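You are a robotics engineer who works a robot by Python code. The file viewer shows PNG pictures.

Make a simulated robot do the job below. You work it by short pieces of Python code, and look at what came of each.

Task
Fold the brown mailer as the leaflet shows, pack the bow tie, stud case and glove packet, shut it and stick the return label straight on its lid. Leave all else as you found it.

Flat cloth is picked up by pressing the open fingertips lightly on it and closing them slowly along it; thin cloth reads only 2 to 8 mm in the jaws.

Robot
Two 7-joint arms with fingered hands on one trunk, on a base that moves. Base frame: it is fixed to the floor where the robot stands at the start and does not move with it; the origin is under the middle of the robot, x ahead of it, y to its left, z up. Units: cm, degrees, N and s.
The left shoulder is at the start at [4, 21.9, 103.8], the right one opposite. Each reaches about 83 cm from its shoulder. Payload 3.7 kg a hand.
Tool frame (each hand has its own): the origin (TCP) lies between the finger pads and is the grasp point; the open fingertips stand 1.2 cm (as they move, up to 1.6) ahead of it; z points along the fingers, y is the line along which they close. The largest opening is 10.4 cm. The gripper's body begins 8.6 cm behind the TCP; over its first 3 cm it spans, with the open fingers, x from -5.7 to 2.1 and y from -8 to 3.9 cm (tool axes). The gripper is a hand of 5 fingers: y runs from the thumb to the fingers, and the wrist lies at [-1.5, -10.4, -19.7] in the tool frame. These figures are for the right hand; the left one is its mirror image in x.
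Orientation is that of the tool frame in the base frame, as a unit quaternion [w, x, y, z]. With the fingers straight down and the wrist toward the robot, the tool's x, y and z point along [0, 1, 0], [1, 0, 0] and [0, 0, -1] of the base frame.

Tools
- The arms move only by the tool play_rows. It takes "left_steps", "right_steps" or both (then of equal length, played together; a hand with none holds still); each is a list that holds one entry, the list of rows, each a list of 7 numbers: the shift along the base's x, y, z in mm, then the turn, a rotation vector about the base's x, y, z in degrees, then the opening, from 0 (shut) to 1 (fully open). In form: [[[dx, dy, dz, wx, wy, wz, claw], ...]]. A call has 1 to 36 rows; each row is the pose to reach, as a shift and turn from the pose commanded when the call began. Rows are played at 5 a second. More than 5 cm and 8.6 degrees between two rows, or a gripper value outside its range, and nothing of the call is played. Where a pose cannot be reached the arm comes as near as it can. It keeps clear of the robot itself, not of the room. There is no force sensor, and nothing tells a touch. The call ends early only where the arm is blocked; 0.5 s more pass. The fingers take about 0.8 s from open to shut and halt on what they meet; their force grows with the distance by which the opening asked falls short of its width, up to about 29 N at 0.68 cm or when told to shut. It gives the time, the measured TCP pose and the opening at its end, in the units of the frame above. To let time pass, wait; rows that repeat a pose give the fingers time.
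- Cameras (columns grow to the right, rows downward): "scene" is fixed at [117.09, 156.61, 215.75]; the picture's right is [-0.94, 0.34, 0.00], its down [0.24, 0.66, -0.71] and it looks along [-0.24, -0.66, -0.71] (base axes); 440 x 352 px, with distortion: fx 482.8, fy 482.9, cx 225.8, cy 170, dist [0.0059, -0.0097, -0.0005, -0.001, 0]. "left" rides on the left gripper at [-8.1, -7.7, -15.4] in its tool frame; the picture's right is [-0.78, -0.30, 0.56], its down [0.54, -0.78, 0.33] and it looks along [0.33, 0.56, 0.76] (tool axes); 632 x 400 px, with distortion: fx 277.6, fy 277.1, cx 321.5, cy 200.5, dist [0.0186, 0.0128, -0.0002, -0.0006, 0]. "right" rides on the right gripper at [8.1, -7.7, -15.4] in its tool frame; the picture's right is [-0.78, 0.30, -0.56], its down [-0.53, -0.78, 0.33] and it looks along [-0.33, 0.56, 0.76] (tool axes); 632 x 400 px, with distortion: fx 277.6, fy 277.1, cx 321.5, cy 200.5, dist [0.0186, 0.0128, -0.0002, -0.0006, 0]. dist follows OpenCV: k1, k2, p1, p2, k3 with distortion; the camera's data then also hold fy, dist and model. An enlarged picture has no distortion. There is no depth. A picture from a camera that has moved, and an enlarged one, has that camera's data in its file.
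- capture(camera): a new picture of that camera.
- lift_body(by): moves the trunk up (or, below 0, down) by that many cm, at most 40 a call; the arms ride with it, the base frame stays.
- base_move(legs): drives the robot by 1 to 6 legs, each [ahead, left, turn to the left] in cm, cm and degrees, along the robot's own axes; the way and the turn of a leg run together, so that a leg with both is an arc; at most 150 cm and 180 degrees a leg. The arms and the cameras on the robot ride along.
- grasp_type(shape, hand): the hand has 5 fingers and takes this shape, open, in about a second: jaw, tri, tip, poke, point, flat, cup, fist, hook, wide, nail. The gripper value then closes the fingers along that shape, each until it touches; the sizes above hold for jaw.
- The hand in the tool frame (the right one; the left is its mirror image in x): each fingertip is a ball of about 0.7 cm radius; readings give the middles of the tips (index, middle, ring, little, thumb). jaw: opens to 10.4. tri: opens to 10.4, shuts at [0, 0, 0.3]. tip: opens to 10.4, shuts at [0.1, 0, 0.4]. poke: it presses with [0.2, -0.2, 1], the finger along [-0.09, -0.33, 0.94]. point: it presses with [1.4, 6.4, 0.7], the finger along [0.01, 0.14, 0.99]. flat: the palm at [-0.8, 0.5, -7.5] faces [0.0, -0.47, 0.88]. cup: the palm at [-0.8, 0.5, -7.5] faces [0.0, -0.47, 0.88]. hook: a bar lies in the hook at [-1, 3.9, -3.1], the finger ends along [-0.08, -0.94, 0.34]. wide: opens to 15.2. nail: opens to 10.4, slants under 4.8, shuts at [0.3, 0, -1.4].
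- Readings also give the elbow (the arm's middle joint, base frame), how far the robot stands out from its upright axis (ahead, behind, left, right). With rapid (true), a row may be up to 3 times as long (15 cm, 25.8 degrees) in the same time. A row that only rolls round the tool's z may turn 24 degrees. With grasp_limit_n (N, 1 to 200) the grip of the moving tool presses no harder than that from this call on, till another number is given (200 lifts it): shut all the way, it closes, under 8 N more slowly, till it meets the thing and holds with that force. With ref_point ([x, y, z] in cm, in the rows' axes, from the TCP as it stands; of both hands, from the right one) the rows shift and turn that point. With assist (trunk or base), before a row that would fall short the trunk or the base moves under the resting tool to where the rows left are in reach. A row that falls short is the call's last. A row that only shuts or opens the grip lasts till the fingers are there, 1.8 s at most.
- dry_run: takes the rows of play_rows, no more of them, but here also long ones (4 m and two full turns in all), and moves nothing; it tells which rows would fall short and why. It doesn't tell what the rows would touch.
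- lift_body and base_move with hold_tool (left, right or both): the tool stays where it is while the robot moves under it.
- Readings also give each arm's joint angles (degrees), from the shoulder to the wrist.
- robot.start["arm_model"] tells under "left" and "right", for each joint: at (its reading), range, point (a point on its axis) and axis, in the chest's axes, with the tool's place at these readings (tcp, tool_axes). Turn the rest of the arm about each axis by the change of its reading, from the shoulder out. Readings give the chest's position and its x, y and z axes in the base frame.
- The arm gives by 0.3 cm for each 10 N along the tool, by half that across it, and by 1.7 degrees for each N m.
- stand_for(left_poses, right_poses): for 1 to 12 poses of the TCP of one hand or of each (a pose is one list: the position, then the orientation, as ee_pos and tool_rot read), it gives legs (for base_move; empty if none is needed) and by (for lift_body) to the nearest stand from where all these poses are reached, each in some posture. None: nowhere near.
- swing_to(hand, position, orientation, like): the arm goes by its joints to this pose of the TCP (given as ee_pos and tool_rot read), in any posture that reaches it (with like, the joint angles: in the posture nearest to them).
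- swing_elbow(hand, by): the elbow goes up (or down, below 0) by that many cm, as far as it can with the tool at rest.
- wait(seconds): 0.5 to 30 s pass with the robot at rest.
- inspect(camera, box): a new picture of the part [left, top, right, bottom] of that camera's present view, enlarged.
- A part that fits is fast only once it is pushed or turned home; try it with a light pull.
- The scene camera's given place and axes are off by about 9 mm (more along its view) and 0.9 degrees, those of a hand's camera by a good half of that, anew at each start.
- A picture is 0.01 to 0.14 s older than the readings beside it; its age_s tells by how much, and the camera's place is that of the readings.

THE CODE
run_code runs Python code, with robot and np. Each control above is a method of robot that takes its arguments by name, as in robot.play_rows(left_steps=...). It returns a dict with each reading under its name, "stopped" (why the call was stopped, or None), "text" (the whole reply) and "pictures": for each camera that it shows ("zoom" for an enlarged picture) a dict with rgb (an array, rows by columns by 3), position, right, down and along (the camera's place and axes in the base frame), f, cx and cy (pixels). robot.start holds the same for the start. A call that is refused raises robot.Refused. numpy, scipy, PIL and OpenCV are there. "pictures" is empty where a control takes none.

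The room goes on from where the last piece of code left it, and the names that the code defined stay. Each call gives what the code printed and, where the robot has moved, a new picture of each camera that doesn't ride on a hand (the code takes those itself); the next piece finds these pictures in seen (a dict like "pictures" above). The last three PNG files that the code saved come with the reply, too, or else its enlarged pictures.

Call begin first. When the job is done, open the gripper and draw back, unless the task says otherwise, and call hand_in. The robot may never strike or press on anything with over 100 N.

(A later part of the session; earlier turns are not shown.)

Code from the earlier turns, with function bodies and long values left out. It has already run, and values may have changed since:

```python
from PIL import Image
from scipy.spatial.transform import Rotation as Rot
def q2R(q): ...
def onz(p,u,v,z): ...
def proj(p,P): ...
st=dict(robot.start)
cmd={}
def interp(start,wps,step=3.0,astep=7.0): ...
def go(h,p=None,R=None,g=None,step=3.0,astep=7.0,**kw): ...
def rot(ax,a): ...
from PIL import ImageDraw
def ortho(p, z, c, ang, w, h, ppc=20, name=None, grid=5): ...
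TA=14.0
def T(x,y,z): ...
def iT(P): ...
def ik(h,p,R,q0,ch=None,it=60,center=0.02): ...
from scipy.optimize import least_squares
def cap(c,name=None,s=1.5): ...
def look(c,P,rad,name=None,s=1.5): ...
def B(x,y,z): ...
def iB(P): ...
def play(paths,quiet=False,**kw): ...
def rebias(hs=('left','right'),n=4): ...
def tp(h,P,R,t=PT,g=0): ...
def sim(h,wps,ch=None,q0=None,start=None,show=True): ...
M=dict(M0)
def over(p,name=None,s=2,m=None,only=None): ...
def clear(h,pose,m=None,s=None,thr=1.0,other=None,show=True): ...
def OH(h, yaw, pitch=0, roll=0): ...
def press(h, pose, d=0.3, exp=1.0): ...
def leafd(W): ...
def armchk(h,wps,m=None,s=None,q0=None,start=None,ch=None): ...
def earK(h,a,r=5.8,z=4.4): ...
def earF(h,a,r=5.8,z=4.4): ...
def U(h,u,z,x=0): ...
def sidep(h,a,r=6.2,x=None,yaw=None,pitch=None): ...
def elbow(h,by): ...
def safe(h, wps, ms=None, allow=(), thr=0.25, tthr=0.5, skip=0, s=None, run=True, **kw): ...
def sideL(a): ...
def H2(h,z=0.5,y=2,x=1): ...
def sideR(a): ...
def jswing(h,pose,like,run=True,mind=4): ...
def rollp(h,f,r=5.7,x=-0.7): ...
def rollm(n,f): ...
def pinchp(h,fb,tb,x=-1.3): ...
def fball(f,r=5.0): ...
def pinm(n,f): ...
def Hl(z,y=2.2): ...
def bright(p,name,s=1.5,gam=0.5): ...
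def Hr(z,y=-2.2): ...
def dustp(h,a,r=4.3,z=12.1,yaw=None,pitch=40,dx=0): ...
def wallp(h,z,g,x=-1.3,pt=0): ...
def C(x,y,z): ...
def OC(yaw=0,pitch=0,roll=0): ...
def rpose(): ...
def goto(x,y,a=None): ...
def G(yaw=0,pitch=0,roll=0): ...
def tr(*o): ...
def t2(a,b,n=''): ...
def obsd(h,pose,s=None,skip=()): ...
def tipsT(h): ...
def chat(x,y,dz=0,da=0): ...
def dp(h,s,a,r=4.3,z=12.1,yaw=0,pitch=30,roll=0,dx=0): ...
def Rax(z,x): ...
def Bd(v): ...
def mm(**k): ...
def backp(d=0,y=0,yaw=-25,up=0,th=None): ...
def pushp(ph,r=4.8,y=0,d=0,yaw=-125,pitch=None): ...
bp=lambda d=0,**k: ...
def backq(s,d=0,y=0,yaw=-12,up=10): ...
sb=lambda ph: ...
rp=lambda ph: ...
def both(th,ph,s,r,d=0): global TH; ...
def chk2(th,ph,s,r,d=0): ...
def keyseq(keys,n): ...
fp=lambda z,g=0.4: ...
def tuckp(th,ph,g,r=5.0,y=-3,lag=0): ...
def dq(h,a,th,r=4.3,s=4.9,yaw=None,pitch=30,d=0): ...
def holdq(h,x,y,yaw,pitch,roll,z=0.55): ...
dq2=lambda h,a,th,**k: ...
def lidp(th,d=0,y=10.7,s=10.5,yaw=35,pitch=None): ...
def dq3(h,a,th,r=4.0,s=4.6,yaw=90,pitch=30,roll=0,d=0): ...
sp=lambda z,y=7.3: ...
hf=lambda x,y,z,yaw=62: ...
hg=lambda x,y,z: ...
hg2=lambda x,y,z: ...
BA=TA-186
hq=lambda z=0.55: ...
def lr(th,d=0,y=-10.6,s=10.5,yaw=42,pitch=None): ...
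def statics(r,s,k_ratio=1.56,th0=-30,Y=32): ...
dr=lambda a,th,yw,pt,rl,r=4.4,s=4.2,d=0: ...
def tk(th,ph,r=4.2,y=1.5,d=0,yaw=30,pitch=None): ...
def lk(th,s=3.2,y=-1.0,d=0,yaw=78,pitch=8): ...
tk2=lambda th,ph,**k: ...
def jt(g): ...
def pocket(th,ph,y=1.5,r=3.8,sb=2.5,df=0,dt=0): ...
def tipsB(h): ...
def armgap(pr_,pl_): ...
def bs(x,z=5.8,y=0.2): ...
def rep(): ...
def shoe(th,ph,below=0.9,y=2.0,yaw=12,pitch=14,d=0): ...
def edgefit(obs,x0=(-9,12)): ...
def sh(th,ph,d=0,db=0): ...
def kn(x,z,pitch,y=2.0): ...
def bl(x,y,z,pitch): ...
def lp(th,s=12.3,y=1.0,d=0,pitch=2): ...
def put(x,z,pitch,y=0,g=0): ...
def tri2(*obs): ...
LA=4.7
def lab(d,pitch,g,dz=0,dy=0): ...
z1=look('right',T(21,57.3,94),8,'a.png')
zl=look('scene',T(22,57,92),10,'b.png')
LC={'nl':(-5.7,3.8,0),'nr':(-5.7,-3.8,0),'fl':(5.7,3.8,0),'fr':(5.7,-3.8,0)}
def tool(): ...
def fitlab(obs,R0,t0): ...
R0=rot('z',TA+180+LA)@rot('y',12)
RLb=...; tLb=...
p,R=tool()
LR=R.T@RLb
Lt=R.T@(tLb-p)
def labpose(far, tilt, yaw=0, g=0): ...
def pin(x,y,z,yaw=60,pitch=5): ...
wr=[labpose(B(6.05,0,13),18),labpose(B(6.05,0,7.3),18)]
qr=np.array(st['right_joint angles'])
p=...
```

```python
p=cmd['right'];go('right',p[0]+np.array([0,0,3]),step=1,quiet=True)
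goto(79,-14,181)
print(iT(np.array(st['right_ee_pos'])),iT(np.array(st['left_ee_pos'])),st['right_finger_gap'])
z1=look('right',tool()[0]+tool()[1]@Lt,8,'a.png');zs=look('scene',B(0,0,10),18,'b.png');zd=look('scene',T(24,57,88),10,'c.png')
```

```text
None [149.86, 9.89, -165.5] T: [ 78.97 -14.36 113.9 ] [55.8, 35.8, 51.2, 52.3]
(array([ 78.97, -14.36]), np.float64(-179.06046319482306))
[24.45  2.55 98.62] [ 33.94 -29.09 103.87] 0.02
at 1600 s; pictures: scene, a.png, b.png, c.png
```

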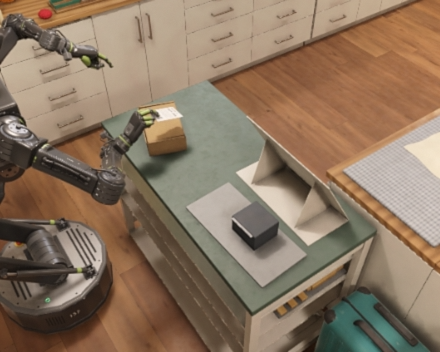

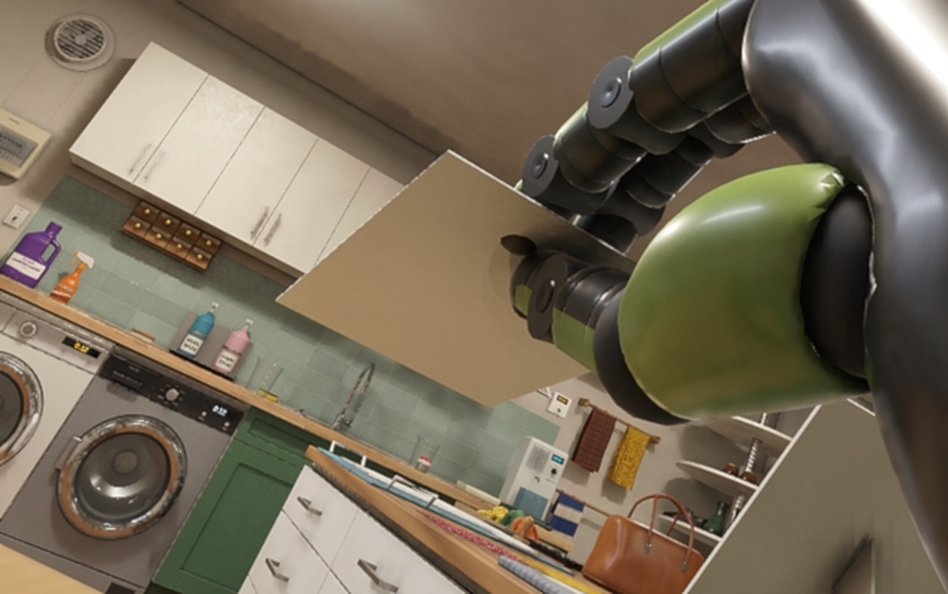

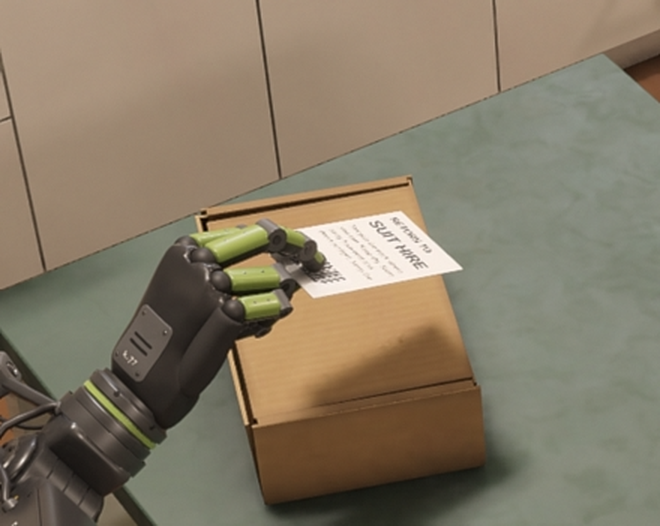

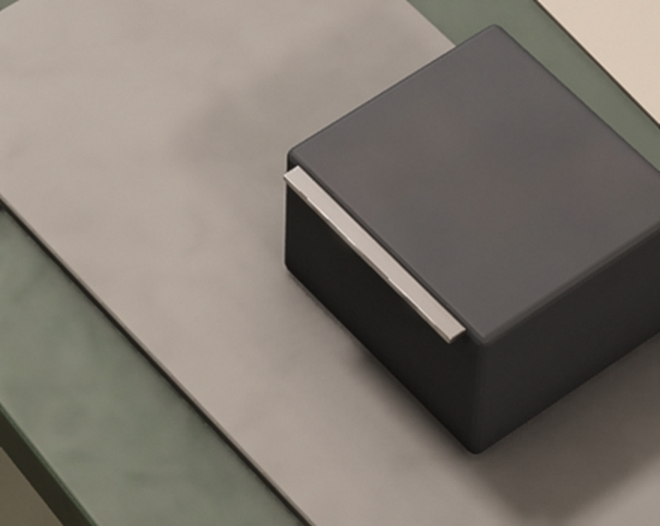

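```python
w=[labpose(B(6.05,0,14),19),labpose(B(6.05,0,10.3),19)]
print(sim('right',w));safe('right',w,step=2,astep=4)
wl=[pin(4,4,22,40,5),pin(5,3,17,45,5)]
print(sim('left',wl));safe('left',wl)
rebias(n=2)
pl=cap('left');zs=look('scene',B(0,0,7),14);z1=look('right',tool()[0]+tool()[1]@Lt,8)
def overlab(p,name,s=1.5,box=True):
    im=Image.fromarray(over(p,None,s,only=('lid','F','sL','sR')) if box else np.array(Image.fromarray(p['rgb']).resize((int(p['rgb'].shape[1]*s),int(p['rgb'].shape[0]*s)),Image.LANCZOS)));D=ImageDraw.Draw(im);P,R=tool()
    uv=(proj(p,np.array([P+R@(Lt+LR@np.array(LC[k])) for k in('nl','fl','fr','nr','nl')]))+.5)*s;D.line([tuple(a) for a in uv],fill=(0,255,0));im.save(name)
overlab(pl,'a.png');overlab(zs,'b.png');overlab(z1,'c.png')
```

```text
[ 38.  17. -68.  98. -71. -83.  86.] e 0.0 m 32 elb [55. 15. 90.] wr [ 43. -12.  92.]
[ 32.  15. -64.  93. -78. -79.  90.] e 0.0 m 36 elb [57. 14. 88.] wr [ 43. -12.  88.]
(np.float64(4.100635837157336e-14), np.float64(32.38271336028809), array([ 31.83,  14.8 , -64.35,  92.6 , -77.53, -78.82,  90.47]))
right [93.23, 3.39, 93.64] err [0.19 0.07 0.1 ] rot [ 0.2 -0.1 -0.1] gap 0.02 j [51.7, 19.5, -90.9, 93.6, -59.1, -98.9, 97.9] elb [115.21, 32.94, 94.91]
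[ 88.  13. -71.  56.  91. -64. -20.] e 0.0 m 36 elb [ 44. -42. 113.] wr [ 21. -26. 120.]
[ 83.   8. -67.  46.  90. -64. -32.] e 0.0 m 31 elb [ 44. -39. 111.] wr [ 19. -25. 115.]
(np.float64(6.127691972801518e-14), np.float64(21.27429115350418), array([ 82.62,   8.09, -66.62,  45.9 ,  90.32, -63.9 , -32.39]))
left [87.22, -4.5, 96.88] err [-0.12  0.11  0.43] rot [ 0.2  0.3 -0. ] gap 9.6 j [83.3, 9.1, -68.6, 47.7, 91.9, -62.8, -31.3] elb [122.16, -23.19, 111.08]
bias left [-0.05  0.01  0.06  0.17  0.26  0.1 ]
bias right [ 0.1   0.13 -0.13  0.13  0.02 -0.05]
at 1607 s; pictures: scene, a.png, b.png, c.png
```

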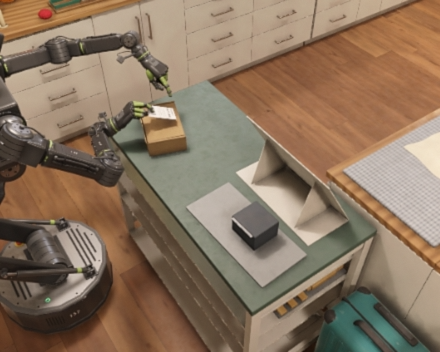

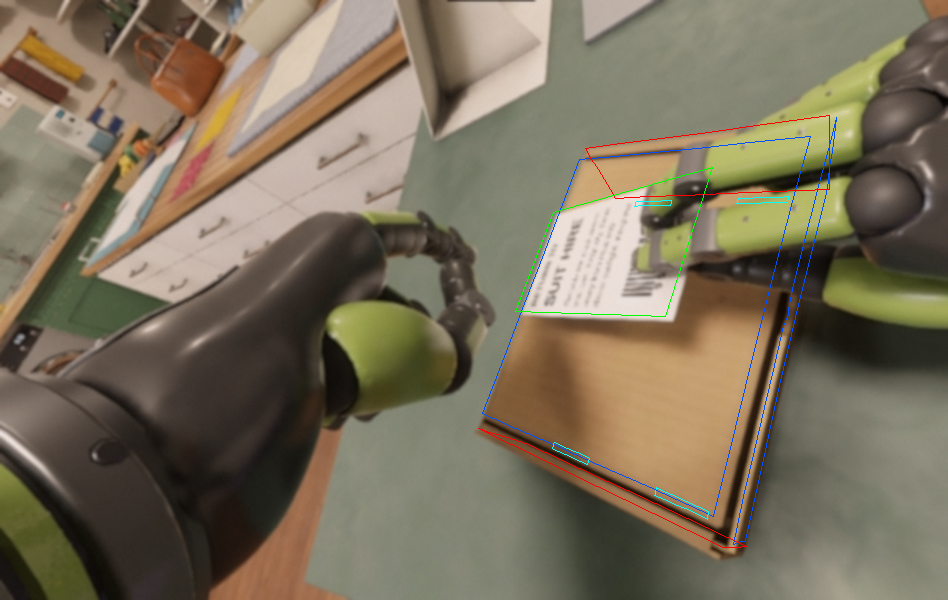

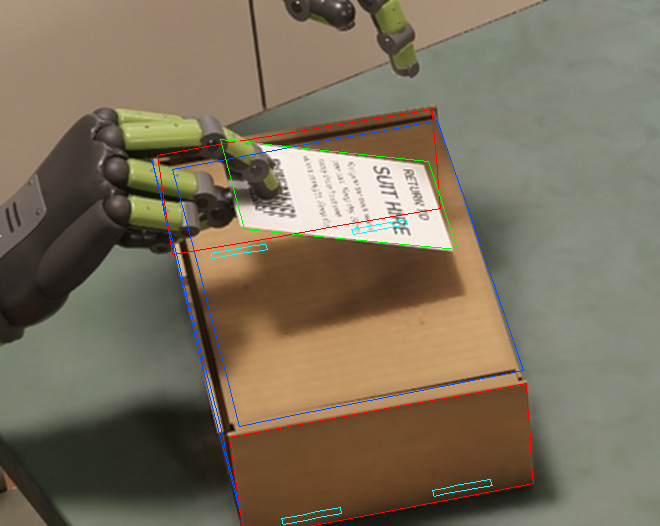

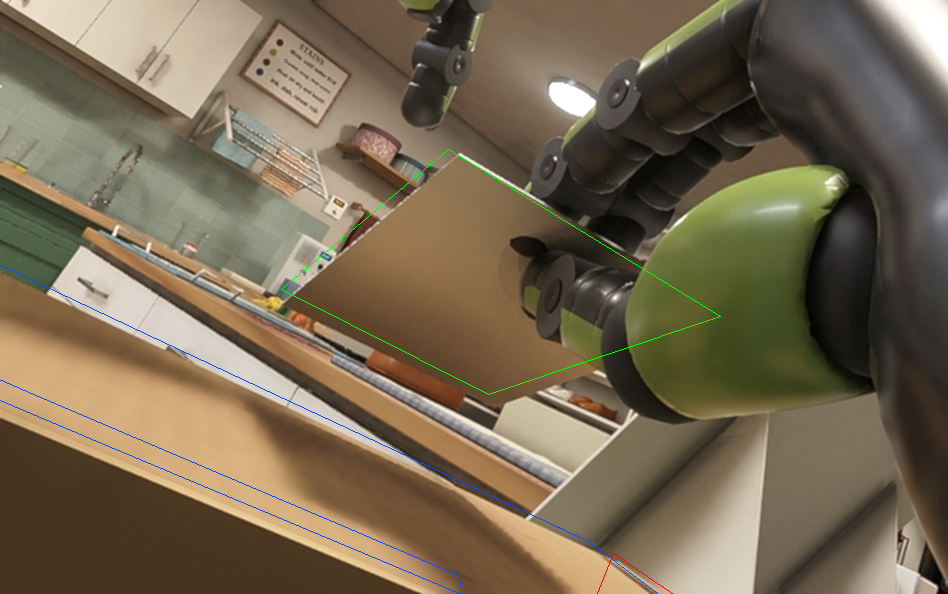

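```python
zl=look('left',B(0,2,7),15,'a.png',1.5);zs=look('scene',B(0,0,8),11.5,'b.png',2.2)
```

```text
at 1607 s; pictures: a.png, b.png
```

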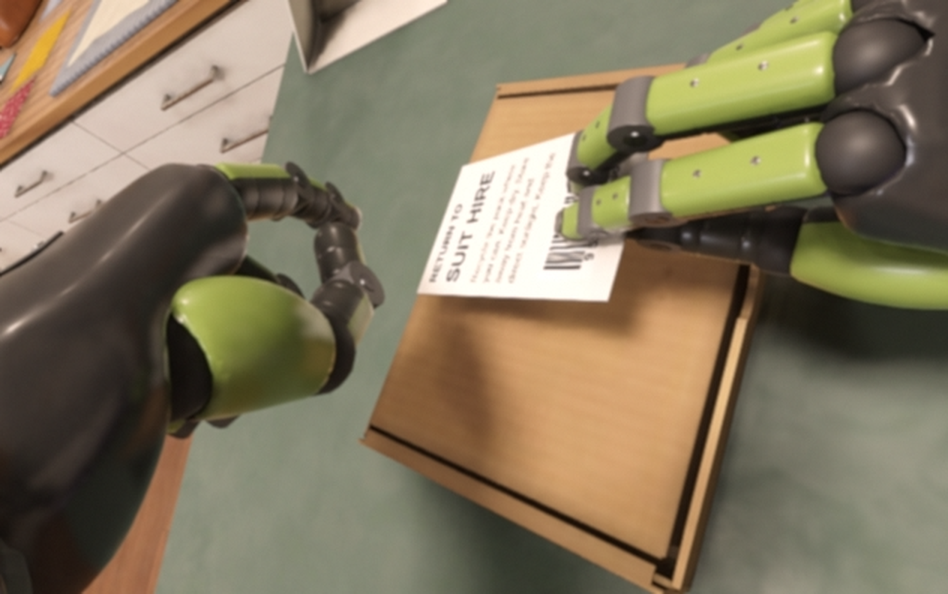

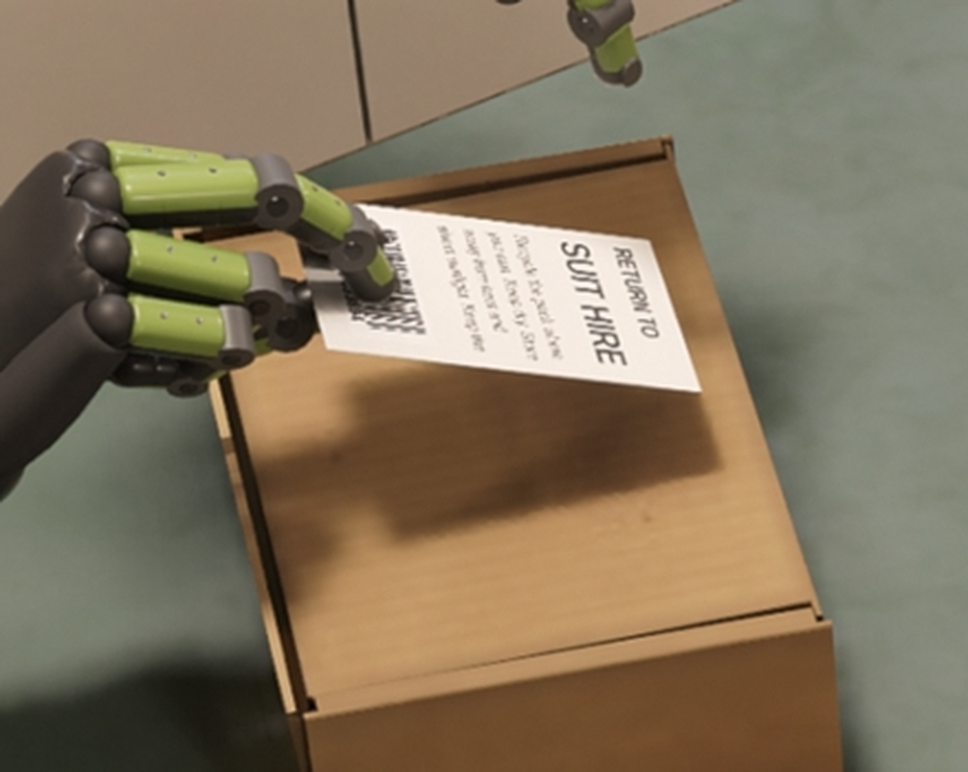

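```python
def bz(p,s,u,v,z): return np.round(iB(onz(p,u/s-.5,v/s-.5,80+z)),2)
print('lid, left cam: back-left',bz(zl,1.5,368,424,7.3),'back-right',bz(zl,1.5,496,98,7.3),'front-left',bz(zl,1.5,668,558,7.0))
print('lid, scene: back-left',bz(zs,2.2,672,158,7.3),'back-right',bz(zs,2.2,817,602,7.3),'front-right',bz(zs,2.2,305,699,7.0),'front-left',bz(zs,2.2,205,243,7.0))
for n,a,b in [('lid bl',(368,424),(672,158)),('lid br',(496,98),(817,602)),('fl',(418,293),(649,240)),('fr',(463,166),(701,392))]:
    X,e=tri2((zl,1.5,*a),(zs,2.2,*b));print(n,np.round(iB(X),2),e)
P,R=tool()
RLb,tLb=fitlab([(zl,1.5,418,293,'fl'),(zl,1.5,463,166,'fr'),(zl,1.5,608,301,'nl'),(zs,2.2,649,240,'fl'),(zs,2.2,701,392,'fr'),(zs,2.2,327,347,'nr'),(z1,1.5,459,153,'nl'),(z1,1.5,286,300,'fl'),(z1,1.5,498,404,'fr')],R@LR,P+R@Lt)
for k,v in LC.items(): print(k,np.round(iB(RLb@np.array(v)+tLb),2),np.round(iB(P+R@(Lt+LR@np.array(v))),2))
print('ypr',Rot.from_matrix(rot('z',-BA)@RLb).as_euler('ZYX',degrees=True))
for nm,o in [('left',[(zl,1.5,418,293,'fl'),(zl,1.5,463,166,'fr'),(zl,1.5,608,301,'nl')]),('scene',[(zs,2.2,649,240,'fl'),(zs,2.2,701,392,'fr'),(zs,2.2,327,347,'nr')])]:
    print(nm,[(k,bz(p,s,u,v,(RLb@np.array(LC[k])+tLb)[2]-80).tolist()) for p,s,u,v,k in o])
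```

```text
lid, left cam: back-left [ 7.54 11.13  7.3 ] back-right [  7.26 -10.64   7.3 ] front-left [-7.49 11.09  7.  ]
lid, scene: back-left [ 7.73 10.91  7.3 ] back-right [  7.51 -10.81   7.3 ] front-right [ -7.54 -10.65   7.  ] front-left [-7.02 10.96  7.  ]
lid bl [ 7.75 11.15  7.09] [0.03, 0.03]
lid br [  7.45 -10.75   7.19] [0.09, 0.09]
fl [5.67 3.83 9.82] [0.07, 0.07]
fr [ 5.69 -3.84 10.02] [0.04, 0.04]
res [ 0. -4.  0. -4. -1. -6. -2.  5. -1.  2. -2.  3. -4. -2. -3. -2. -4. -6.]
nl [-5.09  3.67 13.81] [-4.81  3.75 13.82]
nr [-5.06 -3.93 14.04] [-4.83 -3.85 13.84]
fl [5.62 3.59 9.88] [ 5.97  3.71 10.11]
fr [ 5.65 -4.01 10.11] [ 5.95 -3.89 10.12]
ypr [-0.42 20.14 -1.83]
left [('fl', [5.53, 3.83, 9.88]), ('fr', [5.57, -3.78, 10.11]), ('nl', [-5.17, 3.89, 13.81])]
scene [('fl', [5.72, 3.81, 9.88]), ('fr', [5.7, -3.92, 10.11]), ('nr', [-4.98, -3.78, 14.04])]
at 1607 s; pictures: none, as the robot has not moved
```

```python
def LP(z,tilt=19,g=0): return labpose(B(6.18,0.1,z),tilt,-0.2,g)
safe('right',[LP(8.1)],step=0.8);
safe('left',[pin(5.0,0.5,12,45,5),pin(4.9,0.1,11,45,5)]);rebias(n=2)
print(np.round(np.array(st['right_ee_pos'])-cmd['right'][0],2),tipsB('left')[0])
zl=look('left',B(2,0,7),11,'a.png',1.5);zs=look('scene',B(0,0,8),11.5,'b.png',2.2);z1=look('right',B(5,0,8),7,'c.png')
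```

```text
right [92.89, 3.13, 91.48] err [-0.01 -0.06  0.14] rot [0.1 0.1 0.1] gap 0.02 j [49.6, 17.8, -90.9, 89.0, -60.6, -98.0, 100.7] elb [115.75, 32.07, 94.08]
left [87.8, -1.66, 90.48] err [0.17 0.06 0.03] rot [ 0.1 -0.3  0. ] gap 9.6 j [78.0, 7.4, -72.9, 48.9, 90.4, -55.8, -29.9] elb [122.63, -21.72, 108.58]
bias left [ 0.11  0.04  0.02  0.12 -0.25  0.12]
bias right [-0.12 -0.27  0.24  0.09  0.11  0.29]
[-0.02 -0.06 -0.02] [ 4.81  0.15 10.98]
at 1611 s; pictures: scene, a.png, b.png, c.png
```

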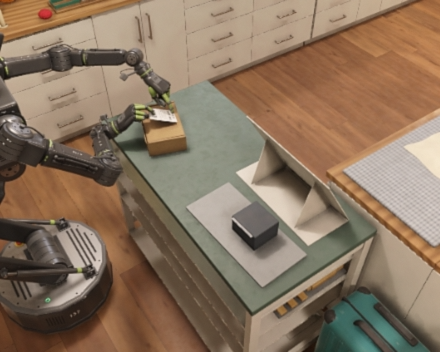

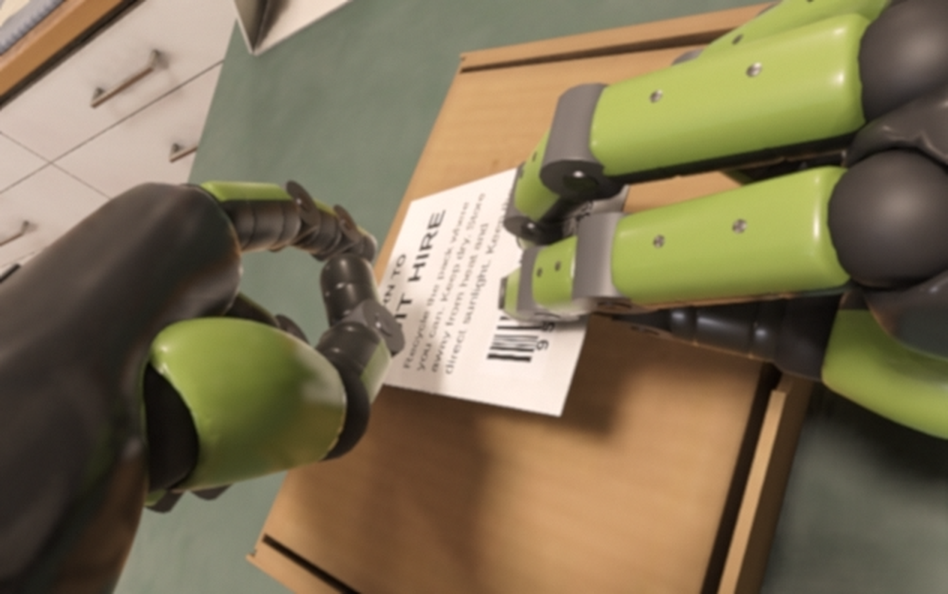

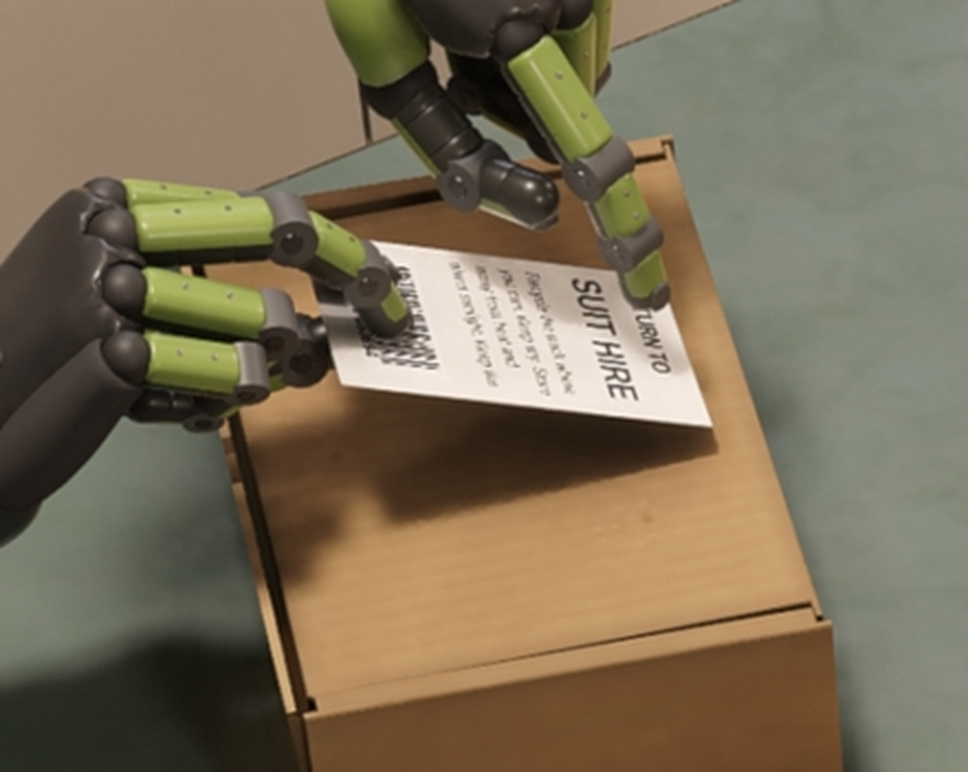

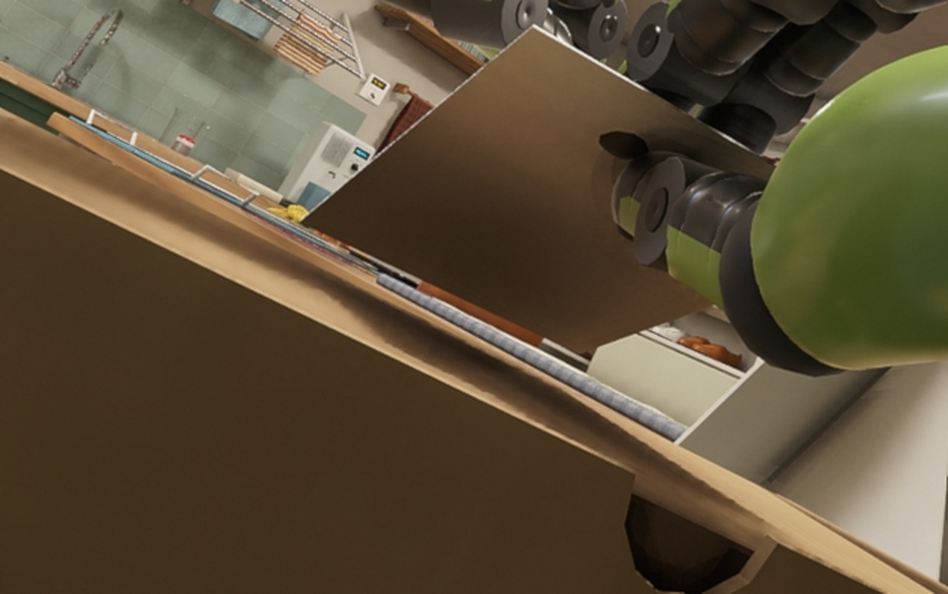

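```python
print(bz(zs,2.2,712,428,8.0),bz(zs,2.2,341,384,11.9),bz(zl,1.5,412,202,8.0),bz(zl,1.5,560,415,11.85))
print('lid',bz(zl,1.5,460,72,7.3),bz(zl,1.5,265,534,7.3))
play({'right':[LP(7.8),LP(7.5),LP(7.25)]})
zl=look('left',B(2,0,7),11,'a.png',1.5);zs=look('scene',B(0,0,8),11.5,'b.png',2.2);z1=look('right',B(5,0,8),7,'c.png')
```

```text
[ 6.07 -3.12  8.  ] [-4.65 -2.92 11.9 ] [ 6.16 -3.39  8.  ] [-4.76  4.33 11.85]
lid [  7.21 -10.64   7.3 ] [ 7.35 11.01  7.3 ]
right [92.78, 3.18, 90.33] err [-0.12 -0.01 -0.16] rot [-0.4  0.2 -0.2] gap 0.02 j [48.6, 17.1, -91.5, 86.4, -61.3, -98.6, 103.1] elb [116.41, 31.85, 93.91]
at 1612 s; pictures: scene, a.png, b.png, c.png
```

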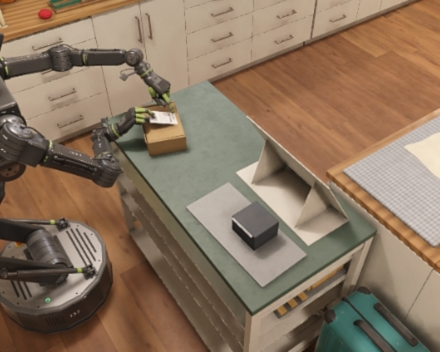

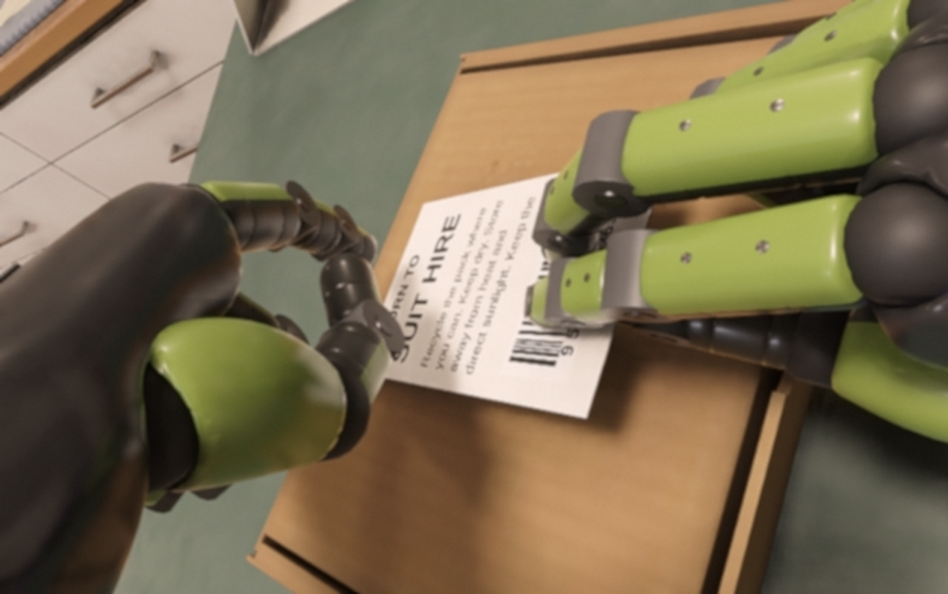

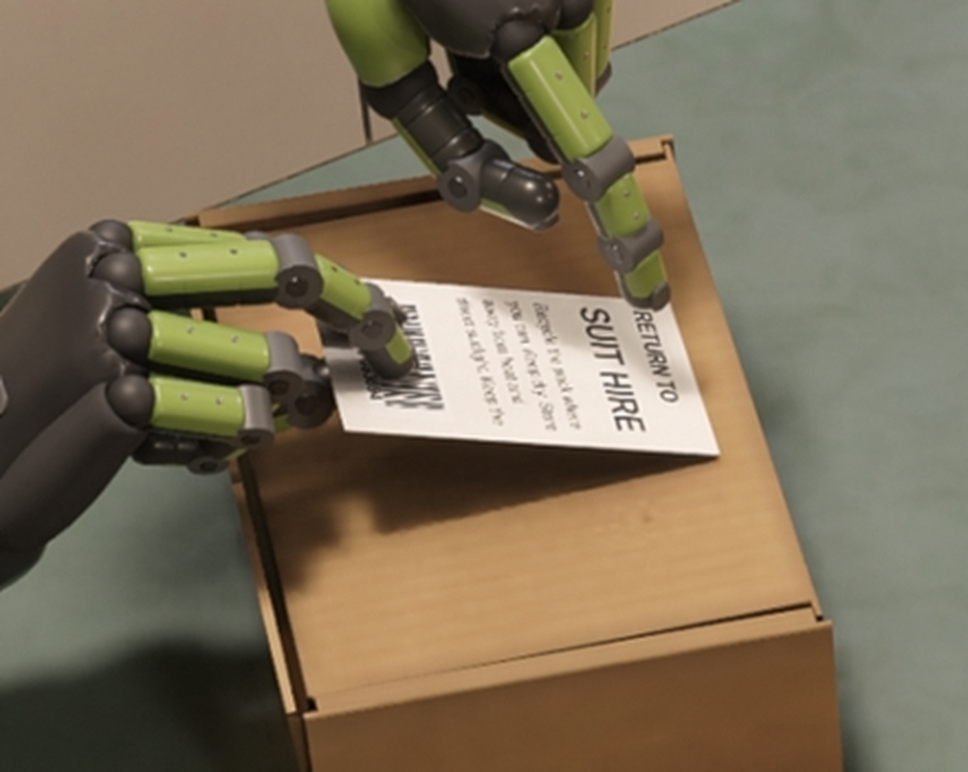

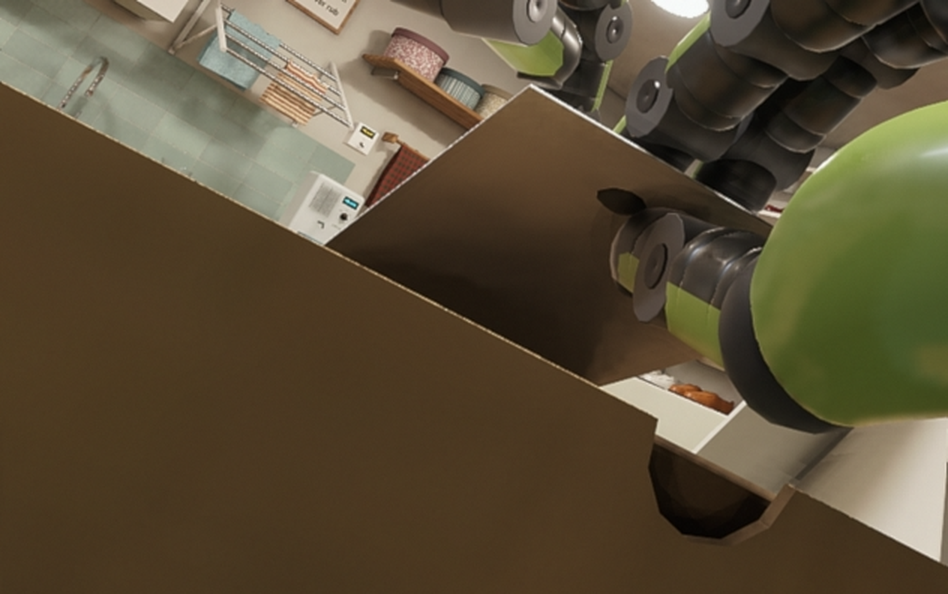

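```python
print('fr',bz(zs,2.2,718,456,7.25),bz(zl,1.5,422,204,7.25),np.round(iB(tri2((zs,2.2,718,456),(zl,1.5,422,204))[0]),2))
P,R=tool()
RLb,tLb=fitlab([(zl,1.5,422,204,'fr'),(zl,1.5,587,418,'nl'),(zs,2.2,718,456,'fr'),(zs,2.2,346,431,'nr'),(z1,1.5,530,85,'nl')],R@LR,P+R@Lt)
for k,v in LC.items(): print(k,np.round(iB(RLb@np.array(v)+tLb),2),np.round(iB(P+R@(Lt+LR@np.array(v))),2))
print('ypr',Rot.from_matrix(rot('z',-BA)@RLb).as_euler('ZYX',degrees=True))
ortho(zs,87.25,B(0,0,0),BA,28,20,30,'a.png',grid=2);ortho(zl,87.25,B(0,0,0),BA,28,20,30,'b.png',grid=2)
```

```text
fr [ 6.11 -3.55  7.25] [ 6.32 -3.78  7.25] [ 6.12 -3.69  7.41]
res [ 1.  1.  2. -5.  0. -1. -1. -0. -3. -1.]
nl [-4.89  3.85 10.66] [-4.46  3.96 10.82]
nr [-4.78 -3.75 10.83] [-4.51 -3.64 10.76]
fl [5.98 3.92 7.23] [6.34 3.9  7.15]
fr [ 6.09 -3.67  7.4 ] [ 6.28 -3.69  7.09]
ypr [ 0.42 17.51 -1.28]
at 1612 s; pictures: a.png, b.png
```

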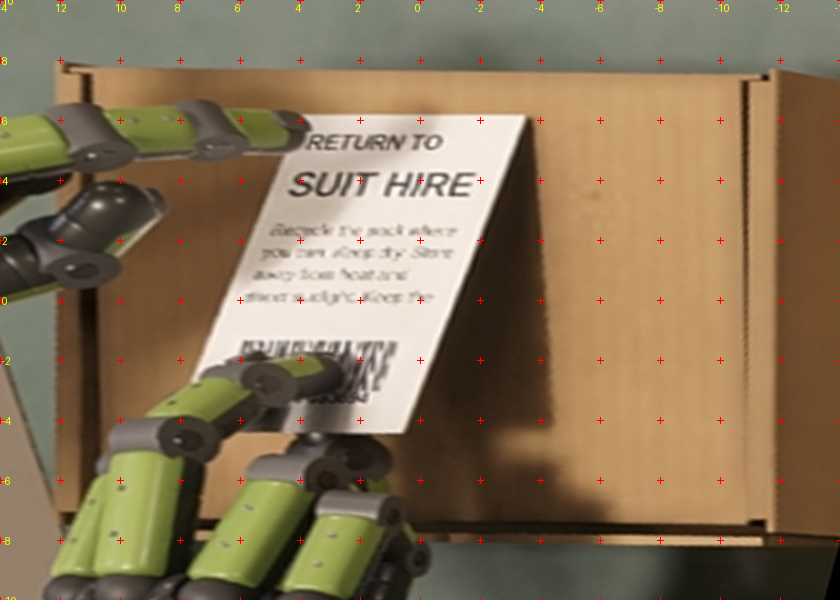

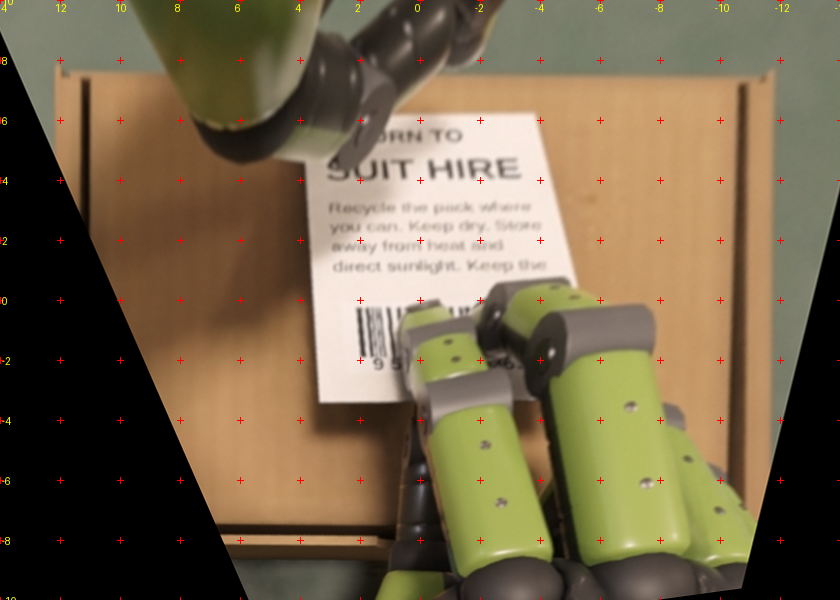

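```python
play({'left':[pin(5.15,0.15,z,45,5) for z in (10.2,9.4,8.9,8.5,8.25,8.1)]})
print(tipsB('left')[0],np.round(np.array(st['left_ee_pos'])-cmd['left'][0],2))
p,R,_=cmd['right']
clear('right',(p,R,0.1),M,None,1.5)
zs=look('scene',B(0,0,8),11.5,'a.png',2.2)
```

```text
left [87.13, -1.73, 87.65] err [-0.24  0.03  0.1 ] rot [ 0.1  0.1 -0.4] gap 0.0 j [75.3, 5.4, -71.9, 44.3, 90.3, -54.1, -34.8] elb [122.35, -21.05, 107.11]
[5.37 0.2  8.29] [-0.24  0.03  0.1 ]
    [(0.2, 'F', 'thumb1'), (0.6, 'lid', 'thumb1'), (0.6, 'tuck', 'thumb1')]
at 1613 s; pictures: scene, a.png
```

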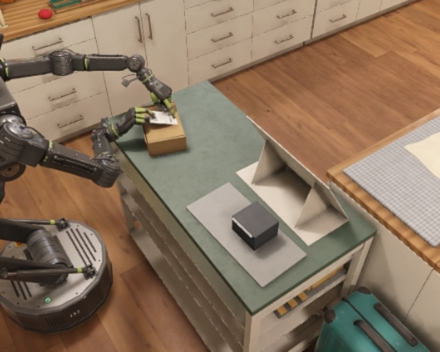

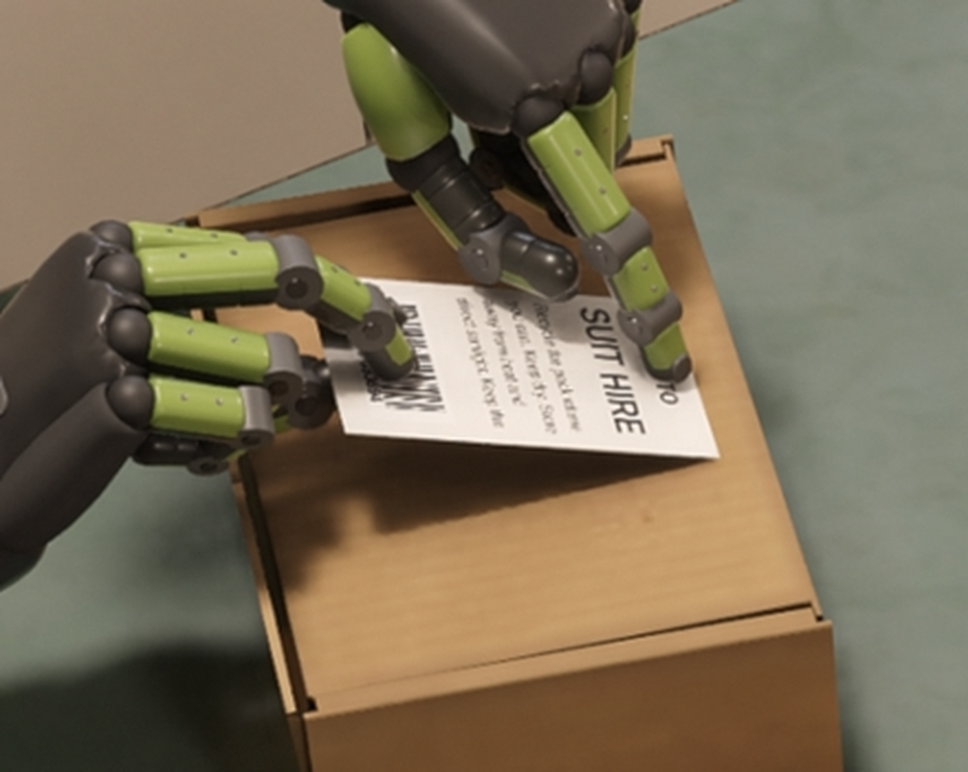

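```python
p,R,_=cmd['right']
play({'right':[(p+Bd([0,0,0.2]),R,0.05),(p+Bd([0,0,0.45]),R,0.1),(p+Bd([0,0,0.5]),R,0.11),(p+Bd([0,0,0.5]),R,0.11)]})
za=look('scene',B(0,0,8),11.5,'a.png',2.2)
dx=np.array([0.4,0.8,1.2,1.6,2.0,2.4,2.8,3.3,4,5])
play({'right':[(p+Bd([-d,0,0.5+0.05*d]),R,0.11) for d in dx],'left':[pin(5.1,0.15,8.1-0.25*min(d/2.4,1),45,5) for d in dx]})
print(tipsB('left')[0],np.round(np.array(st['left_ee_pos'])-cmd['left'][0],2))
zs=look('scene',B(0,0,8),11.5,'b.png',2.2);zl=look('left',B(1,0,7),10,'c.png',1.5)
```

```text
right [92.94, 3.23, 90.9] err [ 0.04  0.04 -0.09] rot [-0.4  0.2 -0.3] gap 1.46 j [48.9, 17.5, -91.1, 87.5, -61.1, -98.5, 102.2] elb [116.09, 31.7, 94.18]
right [97.92, 3.01, 91.28] err [0.03 0.14 0.04] rot [-0.4  0.2 -0.3] gap 1.22 j [41.8, 17.1, -87.2, 95.2, -69.1, -100.1, 94.0] elb [118.62, 32.46, 91.04]
left [87.36, -1.87, 87.39] err [-0.06 -0.11  0.09] rot [-0.1  0.  -0.3] gap 0.0 j [75.4, 5.6, -72.0, 44.7, 90.1, -54.2, -34.4] elb [122.15, -20.77, 106.9]
[5.04 0.29 7.92] [-0.06 -0.11  0.09]
at 1617 s; pictures: scene, a.png, b.png, c.png
```

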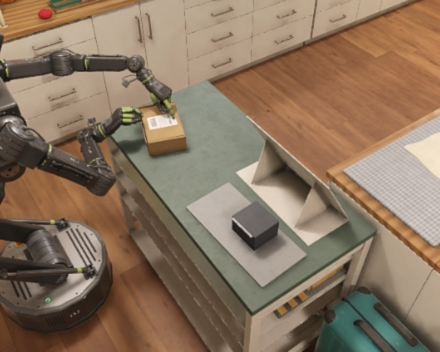

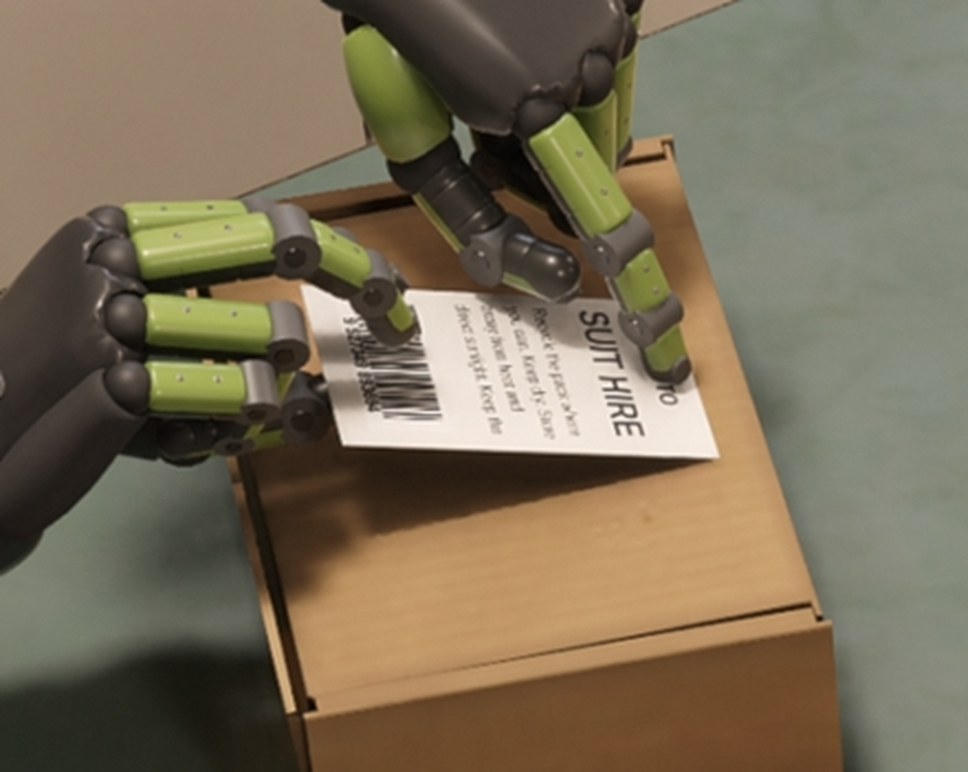

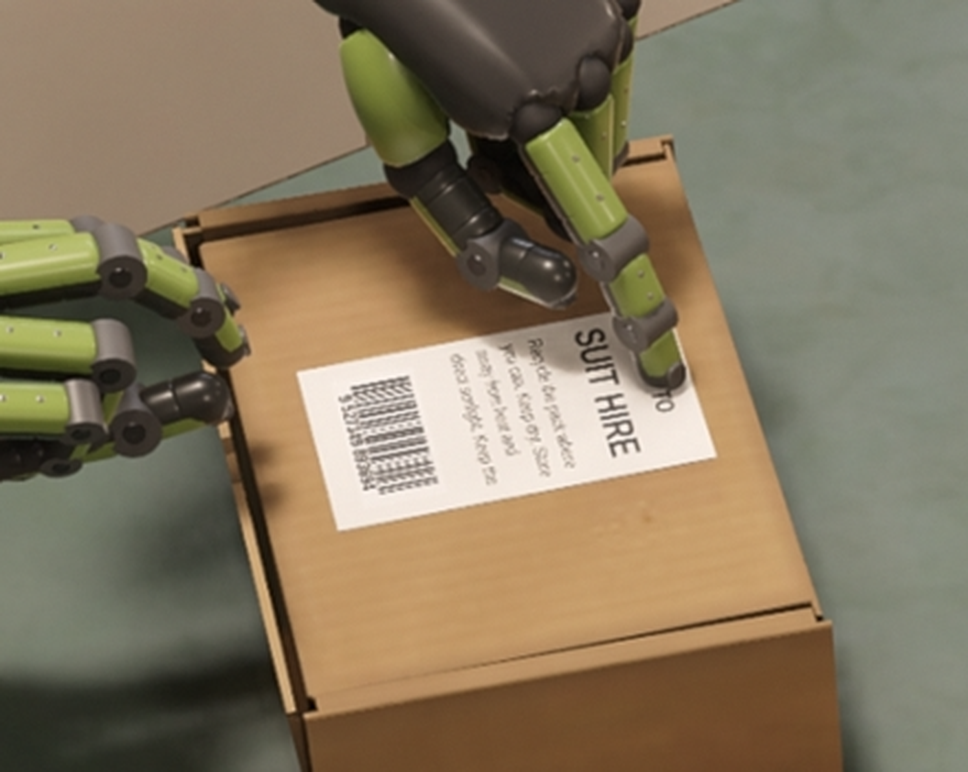

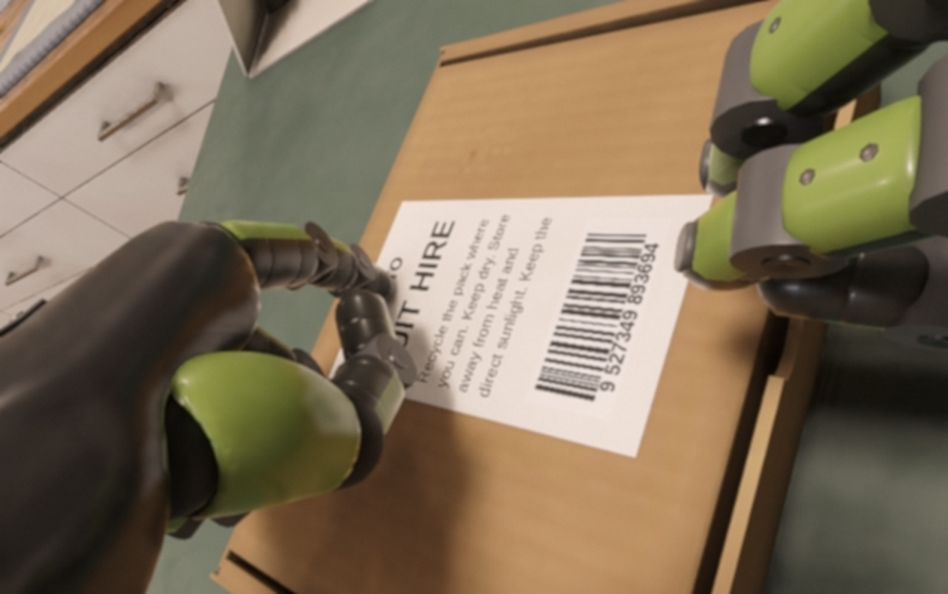

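```python
p,R,_=cmd['right']
safe('right',[(p+Bd([-4,-3,7]),R,0.11)],step=2,skip=1)
def dab(x,y,d=0.4,hold=4):
    z=7.75+0.04*x
    play({'left':interp(cmd['left'],[pin(x,y,z+1.0,45,5)],2.0,7)+[pin(x,y,z+0.4,45,5),pin(x,y,z,45,5),pin(x,y,z-d,45,5)]+[pin(x,y,z-d,45,5)]*hold},quiet=True)
    print((x,y),'tip',tipsB('left')[0],'err',np.round(np.array(st['left_ee_pos'])-cmd['left'][0],2))
    play({'left':[pin(x,y,z+0.3,45,5),pin(x,y,z+1.0,45,5)]},quiet=True)
play({'left':[pin(5.1,0.15,7.55,45,5)]*5});print(tipsB('left')[0])
play({'left':[pin(5.1,0.15,z,45,5) for z in (8.3,9.0)]},quiet=True)
dab(2.6,0.15);dab(0.3,0.15)
zs=look('scene',B(0,0,8),11.5,'a.png',2.2);z1=look('right',B(-5,0,7),13,'b.png')
```

```text
right [101.95, 5.68, 98.16] err [-0.12  0.07 -0.08] rot [-0.2 -0.1 -0.4] gap 1.22 j [36.8, 21.2, -79.6, 115.1, -74.0, -98.3, 77.1] elb [120.34, 34.86, 90.04]
left [87.38, -1.77, 87.32] err [-0.04 -0.01  0.32] rot [ 0.5  0.4 -0.4] gap 0.0 j [75.0, 5.5, -71.6, 44.3, 90.5, -53.8, -35.2] elb [122.58, -20.83, 106.53]
[5.05 0.12 7.98]
(2.6, 0.15) tip [2.67 0.09 7.77] err [-0.05 -0.    0.25]
(0.3, 0.15) tip [0.17 0.35 7.76] err [ 0.04 -0.24  0.35]
at 1626 s; pictures: scene, a.png, b.png
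```

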